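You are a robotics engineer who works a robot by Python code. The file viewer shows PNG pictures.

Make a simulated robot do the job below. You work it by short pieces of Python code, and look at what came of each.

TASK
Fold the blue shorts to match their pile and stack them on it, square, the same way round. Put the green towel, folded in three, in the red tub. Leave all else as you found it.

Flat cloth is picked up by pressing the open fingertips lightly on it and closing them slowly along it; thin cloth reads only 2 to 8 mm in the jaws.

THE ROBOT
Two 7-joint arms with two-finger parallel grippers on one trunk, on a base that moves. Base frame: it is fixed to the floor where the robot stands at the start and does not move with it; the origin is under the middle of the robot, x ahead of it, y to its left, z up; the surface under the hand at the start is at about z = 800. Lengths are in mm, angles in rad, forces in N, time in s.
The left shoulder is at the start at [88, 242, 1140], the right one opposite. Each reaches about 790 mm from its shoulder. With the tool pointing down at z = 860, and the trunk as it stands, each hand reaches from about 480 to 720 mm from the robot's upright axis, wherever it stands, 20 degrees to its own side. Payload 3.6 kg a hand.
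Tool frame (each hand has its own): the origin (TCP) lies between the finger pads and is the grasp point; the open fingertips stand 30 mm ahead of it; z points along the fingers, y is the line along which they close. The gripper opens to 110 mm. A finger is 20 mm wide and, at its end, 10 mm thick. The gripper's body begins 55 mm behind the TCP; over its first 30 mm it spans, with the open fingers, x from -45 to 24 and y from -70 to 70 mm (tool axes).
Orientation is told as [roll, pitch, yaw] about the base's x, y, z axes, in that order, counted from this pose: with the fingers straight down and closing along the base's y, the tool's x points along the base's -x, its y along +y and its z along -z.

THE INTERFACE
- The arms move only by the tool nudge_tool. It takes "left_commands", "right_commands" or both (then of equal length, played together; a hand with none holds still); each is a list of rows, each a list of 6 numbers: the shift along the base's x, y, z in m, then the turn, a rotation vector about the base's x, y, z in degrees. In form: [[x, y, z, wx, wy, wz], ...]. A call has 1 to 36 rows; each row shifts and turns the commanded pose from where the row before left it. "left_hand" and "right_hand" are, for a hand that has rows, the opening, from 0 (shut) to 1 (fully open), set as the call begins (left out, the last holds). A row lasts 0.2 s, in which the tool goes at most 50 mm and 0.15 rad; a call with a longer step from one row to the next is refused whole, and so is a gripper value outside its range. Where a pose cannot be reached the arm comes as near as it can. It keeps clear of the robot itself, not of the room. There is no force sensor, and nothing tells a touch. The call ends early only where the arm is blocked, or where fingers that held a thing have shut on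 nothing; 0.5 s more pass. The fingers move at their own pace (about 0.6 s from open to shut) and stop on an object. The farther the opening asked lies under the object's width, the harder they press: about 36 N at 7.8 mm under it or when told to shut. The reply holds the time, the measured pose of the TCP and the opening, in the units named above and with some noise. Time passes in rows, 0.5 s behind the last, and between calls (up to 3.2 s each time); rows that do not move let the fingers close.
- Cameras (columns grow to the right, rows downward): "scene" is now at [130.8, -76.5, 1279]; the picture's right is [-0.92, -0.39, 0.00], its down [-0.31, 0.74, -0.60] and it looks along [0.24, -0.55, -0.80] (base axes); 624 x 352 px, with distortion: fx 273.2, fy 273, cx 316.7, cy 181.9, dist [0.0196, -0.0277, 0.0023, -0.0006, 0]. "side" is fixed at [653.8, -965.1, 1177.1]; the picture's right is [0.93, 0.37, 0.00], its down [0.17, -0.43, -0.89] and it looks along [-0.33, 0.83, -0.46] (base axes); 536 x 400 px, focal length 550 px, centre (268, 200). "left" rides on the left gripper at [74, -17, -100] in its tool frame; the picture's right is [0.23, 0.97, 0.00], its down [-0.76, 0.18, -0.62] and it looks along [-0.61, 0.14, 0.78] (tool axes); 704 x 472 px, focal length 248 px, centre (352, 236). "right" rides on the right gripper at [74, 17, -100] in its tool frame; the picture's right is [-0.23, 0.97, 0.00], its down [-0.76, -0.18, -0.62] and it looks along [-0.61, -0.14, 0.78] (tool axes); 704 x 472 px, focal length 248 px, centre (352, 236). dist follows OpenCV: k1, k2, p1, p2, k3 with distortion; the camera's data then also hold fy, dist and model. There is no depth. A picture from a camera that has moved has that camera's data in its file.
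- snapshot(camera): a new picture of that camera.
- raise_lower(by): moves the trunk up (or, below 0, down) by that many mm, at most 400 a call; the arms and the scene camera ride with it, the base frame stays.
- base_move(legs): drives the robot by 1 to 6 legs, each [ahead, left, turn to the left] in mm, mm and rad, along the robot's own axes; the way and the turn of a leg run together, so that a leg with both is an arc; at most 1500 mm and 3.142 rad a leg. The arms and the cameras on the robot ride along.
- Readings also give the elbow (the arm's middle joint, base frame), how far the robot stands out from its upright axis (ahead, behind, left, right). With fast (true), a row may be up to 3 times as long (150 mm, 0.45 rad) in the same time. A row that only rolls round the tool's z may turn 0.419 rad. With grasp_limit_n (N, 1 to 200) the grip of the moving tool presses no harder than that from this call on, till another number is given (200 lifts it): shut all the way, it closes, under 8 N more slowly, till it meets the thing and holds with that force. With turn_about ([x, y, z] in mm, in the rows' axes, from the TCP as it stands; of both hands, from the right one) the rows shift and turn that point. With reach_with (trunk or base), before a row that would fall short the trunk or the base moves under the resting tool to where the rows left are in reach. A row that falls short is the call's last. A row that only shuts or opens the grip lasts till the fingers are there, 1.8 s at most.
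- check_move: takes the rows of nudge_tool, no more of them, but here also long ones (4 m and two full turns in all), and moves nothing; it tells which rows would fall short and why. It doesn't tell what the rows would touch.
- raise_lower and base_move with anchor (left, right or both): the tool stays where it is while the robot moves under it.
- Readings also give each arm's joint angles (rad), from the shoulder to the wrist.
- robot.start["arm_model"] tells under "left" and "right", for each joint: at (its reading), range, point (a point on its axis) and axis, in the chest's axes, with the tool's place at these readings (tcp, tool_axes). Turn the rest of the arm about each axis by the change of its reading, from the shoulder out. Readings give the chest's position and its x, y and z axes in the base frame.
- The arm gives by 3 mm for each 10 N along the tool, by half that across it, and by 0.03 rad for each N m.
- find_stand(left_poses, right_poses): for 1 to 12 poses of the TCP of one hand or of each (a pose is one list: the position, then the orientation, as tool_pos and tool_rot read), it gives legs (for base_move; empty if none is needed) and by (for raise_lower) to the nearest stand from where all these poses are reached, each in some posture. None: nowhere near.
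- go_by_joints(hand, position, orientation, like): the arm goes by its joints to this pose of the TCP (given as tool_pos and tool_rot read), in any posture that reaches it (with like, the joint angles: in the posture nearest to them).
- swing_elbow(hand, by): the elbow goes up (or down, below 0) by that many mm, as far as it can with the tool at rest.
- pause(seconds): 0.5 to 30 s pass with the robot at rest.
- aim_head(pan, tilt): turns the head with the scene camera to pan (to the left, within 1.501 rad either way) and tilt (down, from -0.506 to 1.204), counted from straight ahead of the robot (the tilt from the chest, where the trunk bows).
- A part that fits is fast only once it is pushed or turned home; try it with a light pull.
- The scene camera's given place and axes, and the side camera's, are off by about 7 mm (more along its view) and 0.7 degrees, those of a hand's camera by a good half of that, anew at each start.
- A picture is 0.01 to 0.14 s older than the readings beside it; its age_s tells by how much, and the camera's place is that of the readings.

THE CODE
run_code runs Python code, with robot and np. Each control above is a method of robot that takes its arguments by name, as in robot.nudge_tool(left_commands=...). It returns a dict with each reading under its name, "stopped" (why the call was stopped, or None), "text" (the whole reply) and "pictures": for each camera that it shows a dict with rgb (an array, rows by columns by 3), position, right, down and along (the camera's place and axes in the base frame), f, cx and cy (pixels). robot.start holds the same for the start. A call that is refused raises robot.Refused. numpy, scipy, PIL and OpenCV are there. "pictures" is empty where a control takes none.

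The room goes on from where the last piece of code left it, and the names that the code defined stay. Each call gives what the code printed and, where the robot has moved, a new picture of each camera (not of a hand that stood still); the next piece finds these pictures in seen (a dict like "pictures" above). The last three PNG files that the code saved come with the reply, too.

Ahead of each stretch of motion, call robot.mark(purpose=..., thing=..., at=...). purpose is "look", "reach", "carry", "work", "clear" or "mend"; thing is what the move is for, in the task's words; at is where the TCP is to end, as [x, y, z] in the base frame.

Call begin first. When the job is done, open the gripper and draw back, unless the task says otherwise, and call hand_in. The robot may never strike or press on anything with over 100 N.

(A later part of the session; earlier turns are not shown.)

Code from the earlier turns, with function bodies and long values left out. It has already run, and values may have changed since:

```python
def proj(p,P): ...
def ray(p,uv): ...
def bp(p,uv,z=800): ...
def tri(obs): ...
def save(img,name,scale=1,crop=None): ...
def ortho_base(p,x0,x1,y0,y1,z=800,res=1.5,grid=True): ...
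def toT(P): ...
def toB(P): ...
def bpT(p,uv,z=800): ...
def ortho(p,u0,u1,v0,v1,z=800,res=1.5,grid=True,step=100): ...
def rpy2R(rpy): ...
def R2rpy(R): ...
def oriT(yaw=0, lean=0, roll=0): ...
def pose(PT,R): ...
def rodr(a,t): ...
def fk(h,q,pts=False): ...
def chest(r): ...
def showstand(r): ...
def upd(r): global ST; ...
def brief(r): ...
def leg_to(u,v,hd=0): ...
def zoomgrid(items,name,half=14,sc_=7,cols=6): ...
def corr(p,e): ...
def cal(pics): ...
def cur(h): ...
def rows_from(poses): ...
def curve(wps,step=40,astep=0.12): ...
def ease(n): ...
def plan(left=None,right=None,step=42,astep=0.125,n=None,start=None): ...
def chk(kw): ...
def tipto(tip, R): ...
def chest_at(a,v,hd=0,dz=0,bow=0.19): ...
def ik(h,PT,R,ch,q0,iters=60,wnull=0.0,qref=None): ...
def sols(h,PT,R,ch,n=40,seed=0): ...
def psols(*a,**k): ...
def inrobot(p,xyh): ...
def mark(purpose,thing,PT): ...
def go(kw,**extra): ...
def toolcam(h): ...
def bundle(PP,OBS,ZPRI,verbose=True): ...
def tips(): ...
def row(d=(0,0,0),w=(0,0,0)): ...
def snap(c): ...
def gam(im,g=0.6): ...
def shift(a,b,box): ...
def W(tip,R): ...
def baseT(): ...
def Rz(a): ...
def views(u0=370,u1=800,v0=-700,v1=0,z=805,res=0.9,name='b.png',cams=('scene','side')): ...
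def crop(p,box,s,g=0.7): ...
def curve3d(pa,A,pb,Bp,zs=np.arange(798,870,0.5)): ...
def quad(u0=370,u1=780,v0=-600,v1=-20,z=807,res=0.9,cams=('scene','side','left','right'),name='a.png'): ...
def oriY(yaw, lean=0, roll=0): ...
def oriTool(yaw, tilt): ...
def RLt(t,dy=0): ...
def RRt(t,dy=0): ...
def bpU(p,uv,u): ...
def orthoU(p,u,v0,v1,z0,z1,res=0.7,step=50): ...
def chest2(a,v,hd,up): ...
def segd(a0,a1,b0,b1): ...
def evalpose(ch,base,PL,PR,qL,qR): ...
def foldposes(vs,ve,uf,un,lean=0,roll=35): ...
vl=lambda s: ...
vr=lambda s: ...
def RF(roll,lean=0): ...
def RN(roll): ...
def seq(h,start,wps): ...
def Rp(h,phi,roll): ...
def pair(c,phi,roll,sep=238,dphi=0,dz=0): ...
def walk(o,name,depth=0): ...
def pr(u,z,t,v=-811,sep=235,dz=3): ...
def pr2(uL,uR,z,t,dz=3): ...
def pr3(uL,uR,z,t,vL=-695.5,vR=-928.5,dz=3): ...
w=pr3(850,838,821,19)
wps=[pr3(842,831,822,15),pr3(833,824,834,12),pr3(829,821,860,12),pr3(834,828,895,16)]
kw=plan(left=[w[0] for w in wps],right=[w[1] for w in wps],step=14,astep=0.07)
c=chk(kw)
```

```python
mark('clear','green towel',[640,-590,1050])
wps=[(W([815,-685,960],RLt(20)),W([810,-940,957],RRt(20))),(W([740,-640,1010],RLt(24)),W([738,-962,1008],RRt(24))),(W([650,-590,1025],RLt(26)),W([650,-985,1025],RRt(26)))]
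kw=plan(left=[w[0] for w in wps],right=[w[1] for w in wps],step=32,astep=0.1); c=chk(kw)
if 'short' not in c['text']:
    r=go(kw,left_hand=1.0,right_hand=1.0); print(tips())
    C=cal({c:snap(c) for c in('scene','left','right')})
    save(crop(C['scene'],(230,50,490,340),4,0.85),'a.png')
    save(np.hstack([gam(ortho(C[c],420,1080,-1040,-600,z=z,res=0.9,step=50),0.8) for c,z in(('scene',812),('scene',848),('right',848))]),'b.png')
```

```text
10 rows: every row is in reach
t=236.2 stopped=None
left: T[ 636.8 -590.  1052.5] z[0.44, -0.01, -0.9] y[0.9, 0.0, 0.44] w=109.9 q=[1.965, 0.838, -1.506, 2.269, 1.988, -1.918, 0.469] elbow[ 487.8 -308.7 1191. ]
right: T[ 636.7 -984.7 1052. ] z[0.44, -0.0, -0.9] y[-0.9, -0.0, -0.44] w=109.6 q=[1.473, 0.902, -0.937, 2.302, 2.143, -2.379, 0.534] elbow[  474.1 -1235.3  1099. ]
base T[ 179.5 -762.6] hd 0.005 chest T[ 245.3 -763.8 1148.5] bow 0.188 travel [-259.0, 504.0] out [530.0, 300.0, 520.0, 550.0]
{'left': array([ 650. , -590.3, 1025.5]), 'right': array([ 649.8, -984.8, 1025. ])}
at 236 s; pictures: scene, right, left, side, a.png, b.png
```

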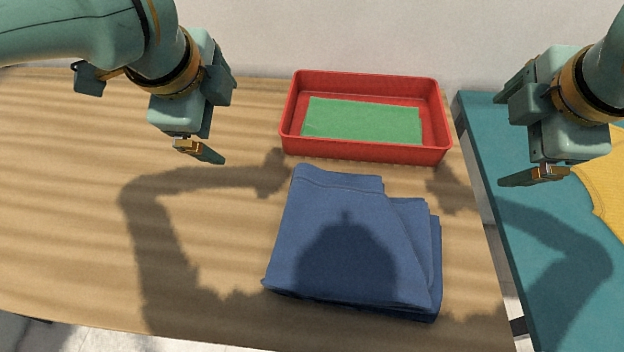

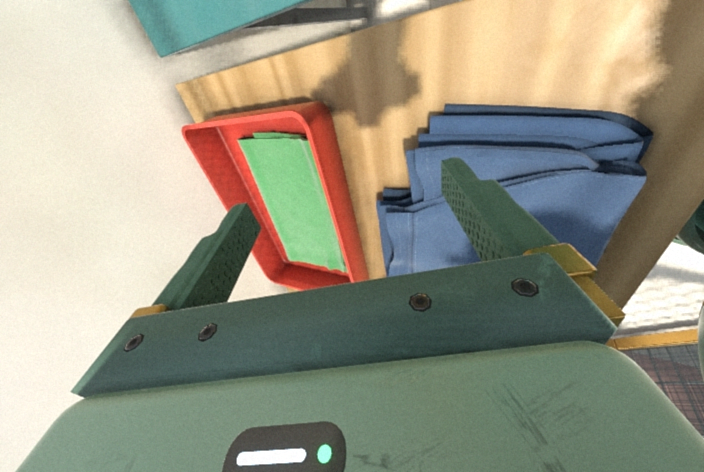

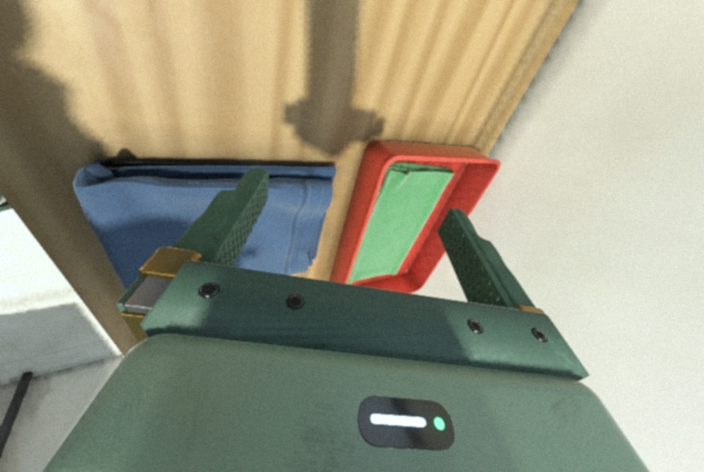

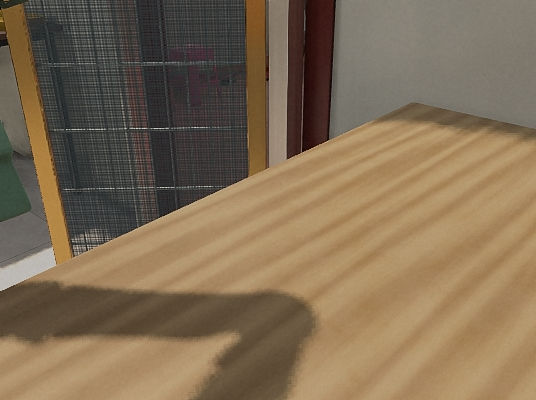

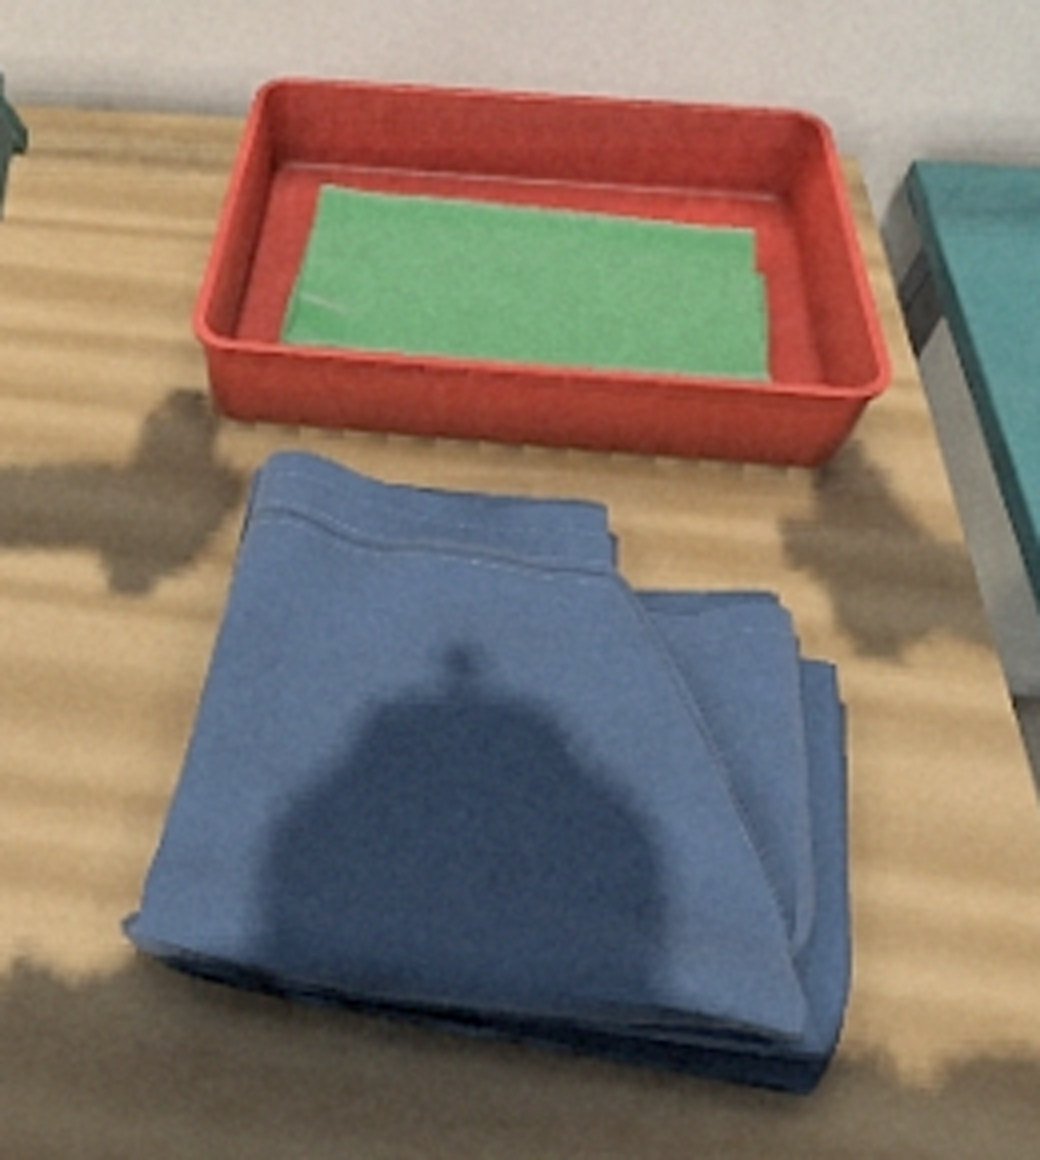

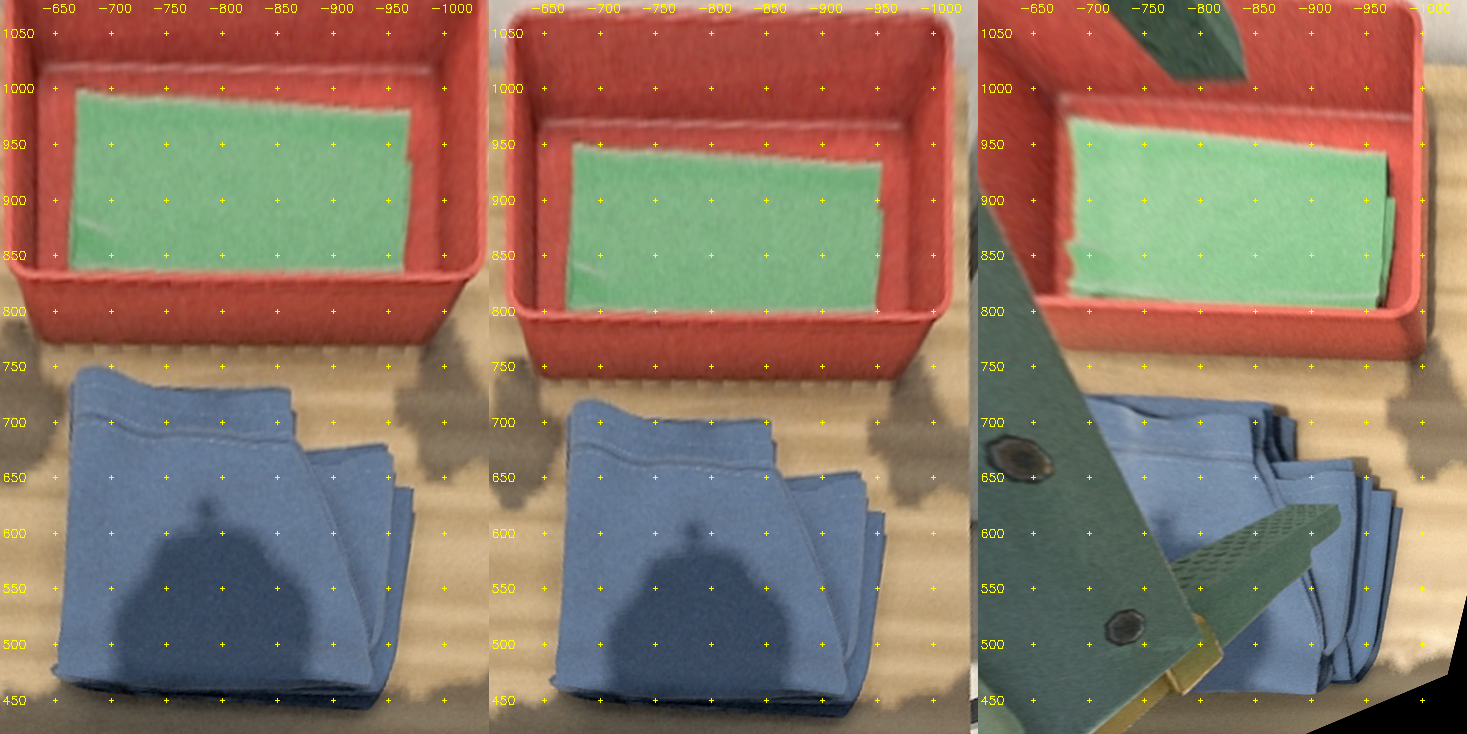

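Request:
hand_in()

```text
Handed in.
```

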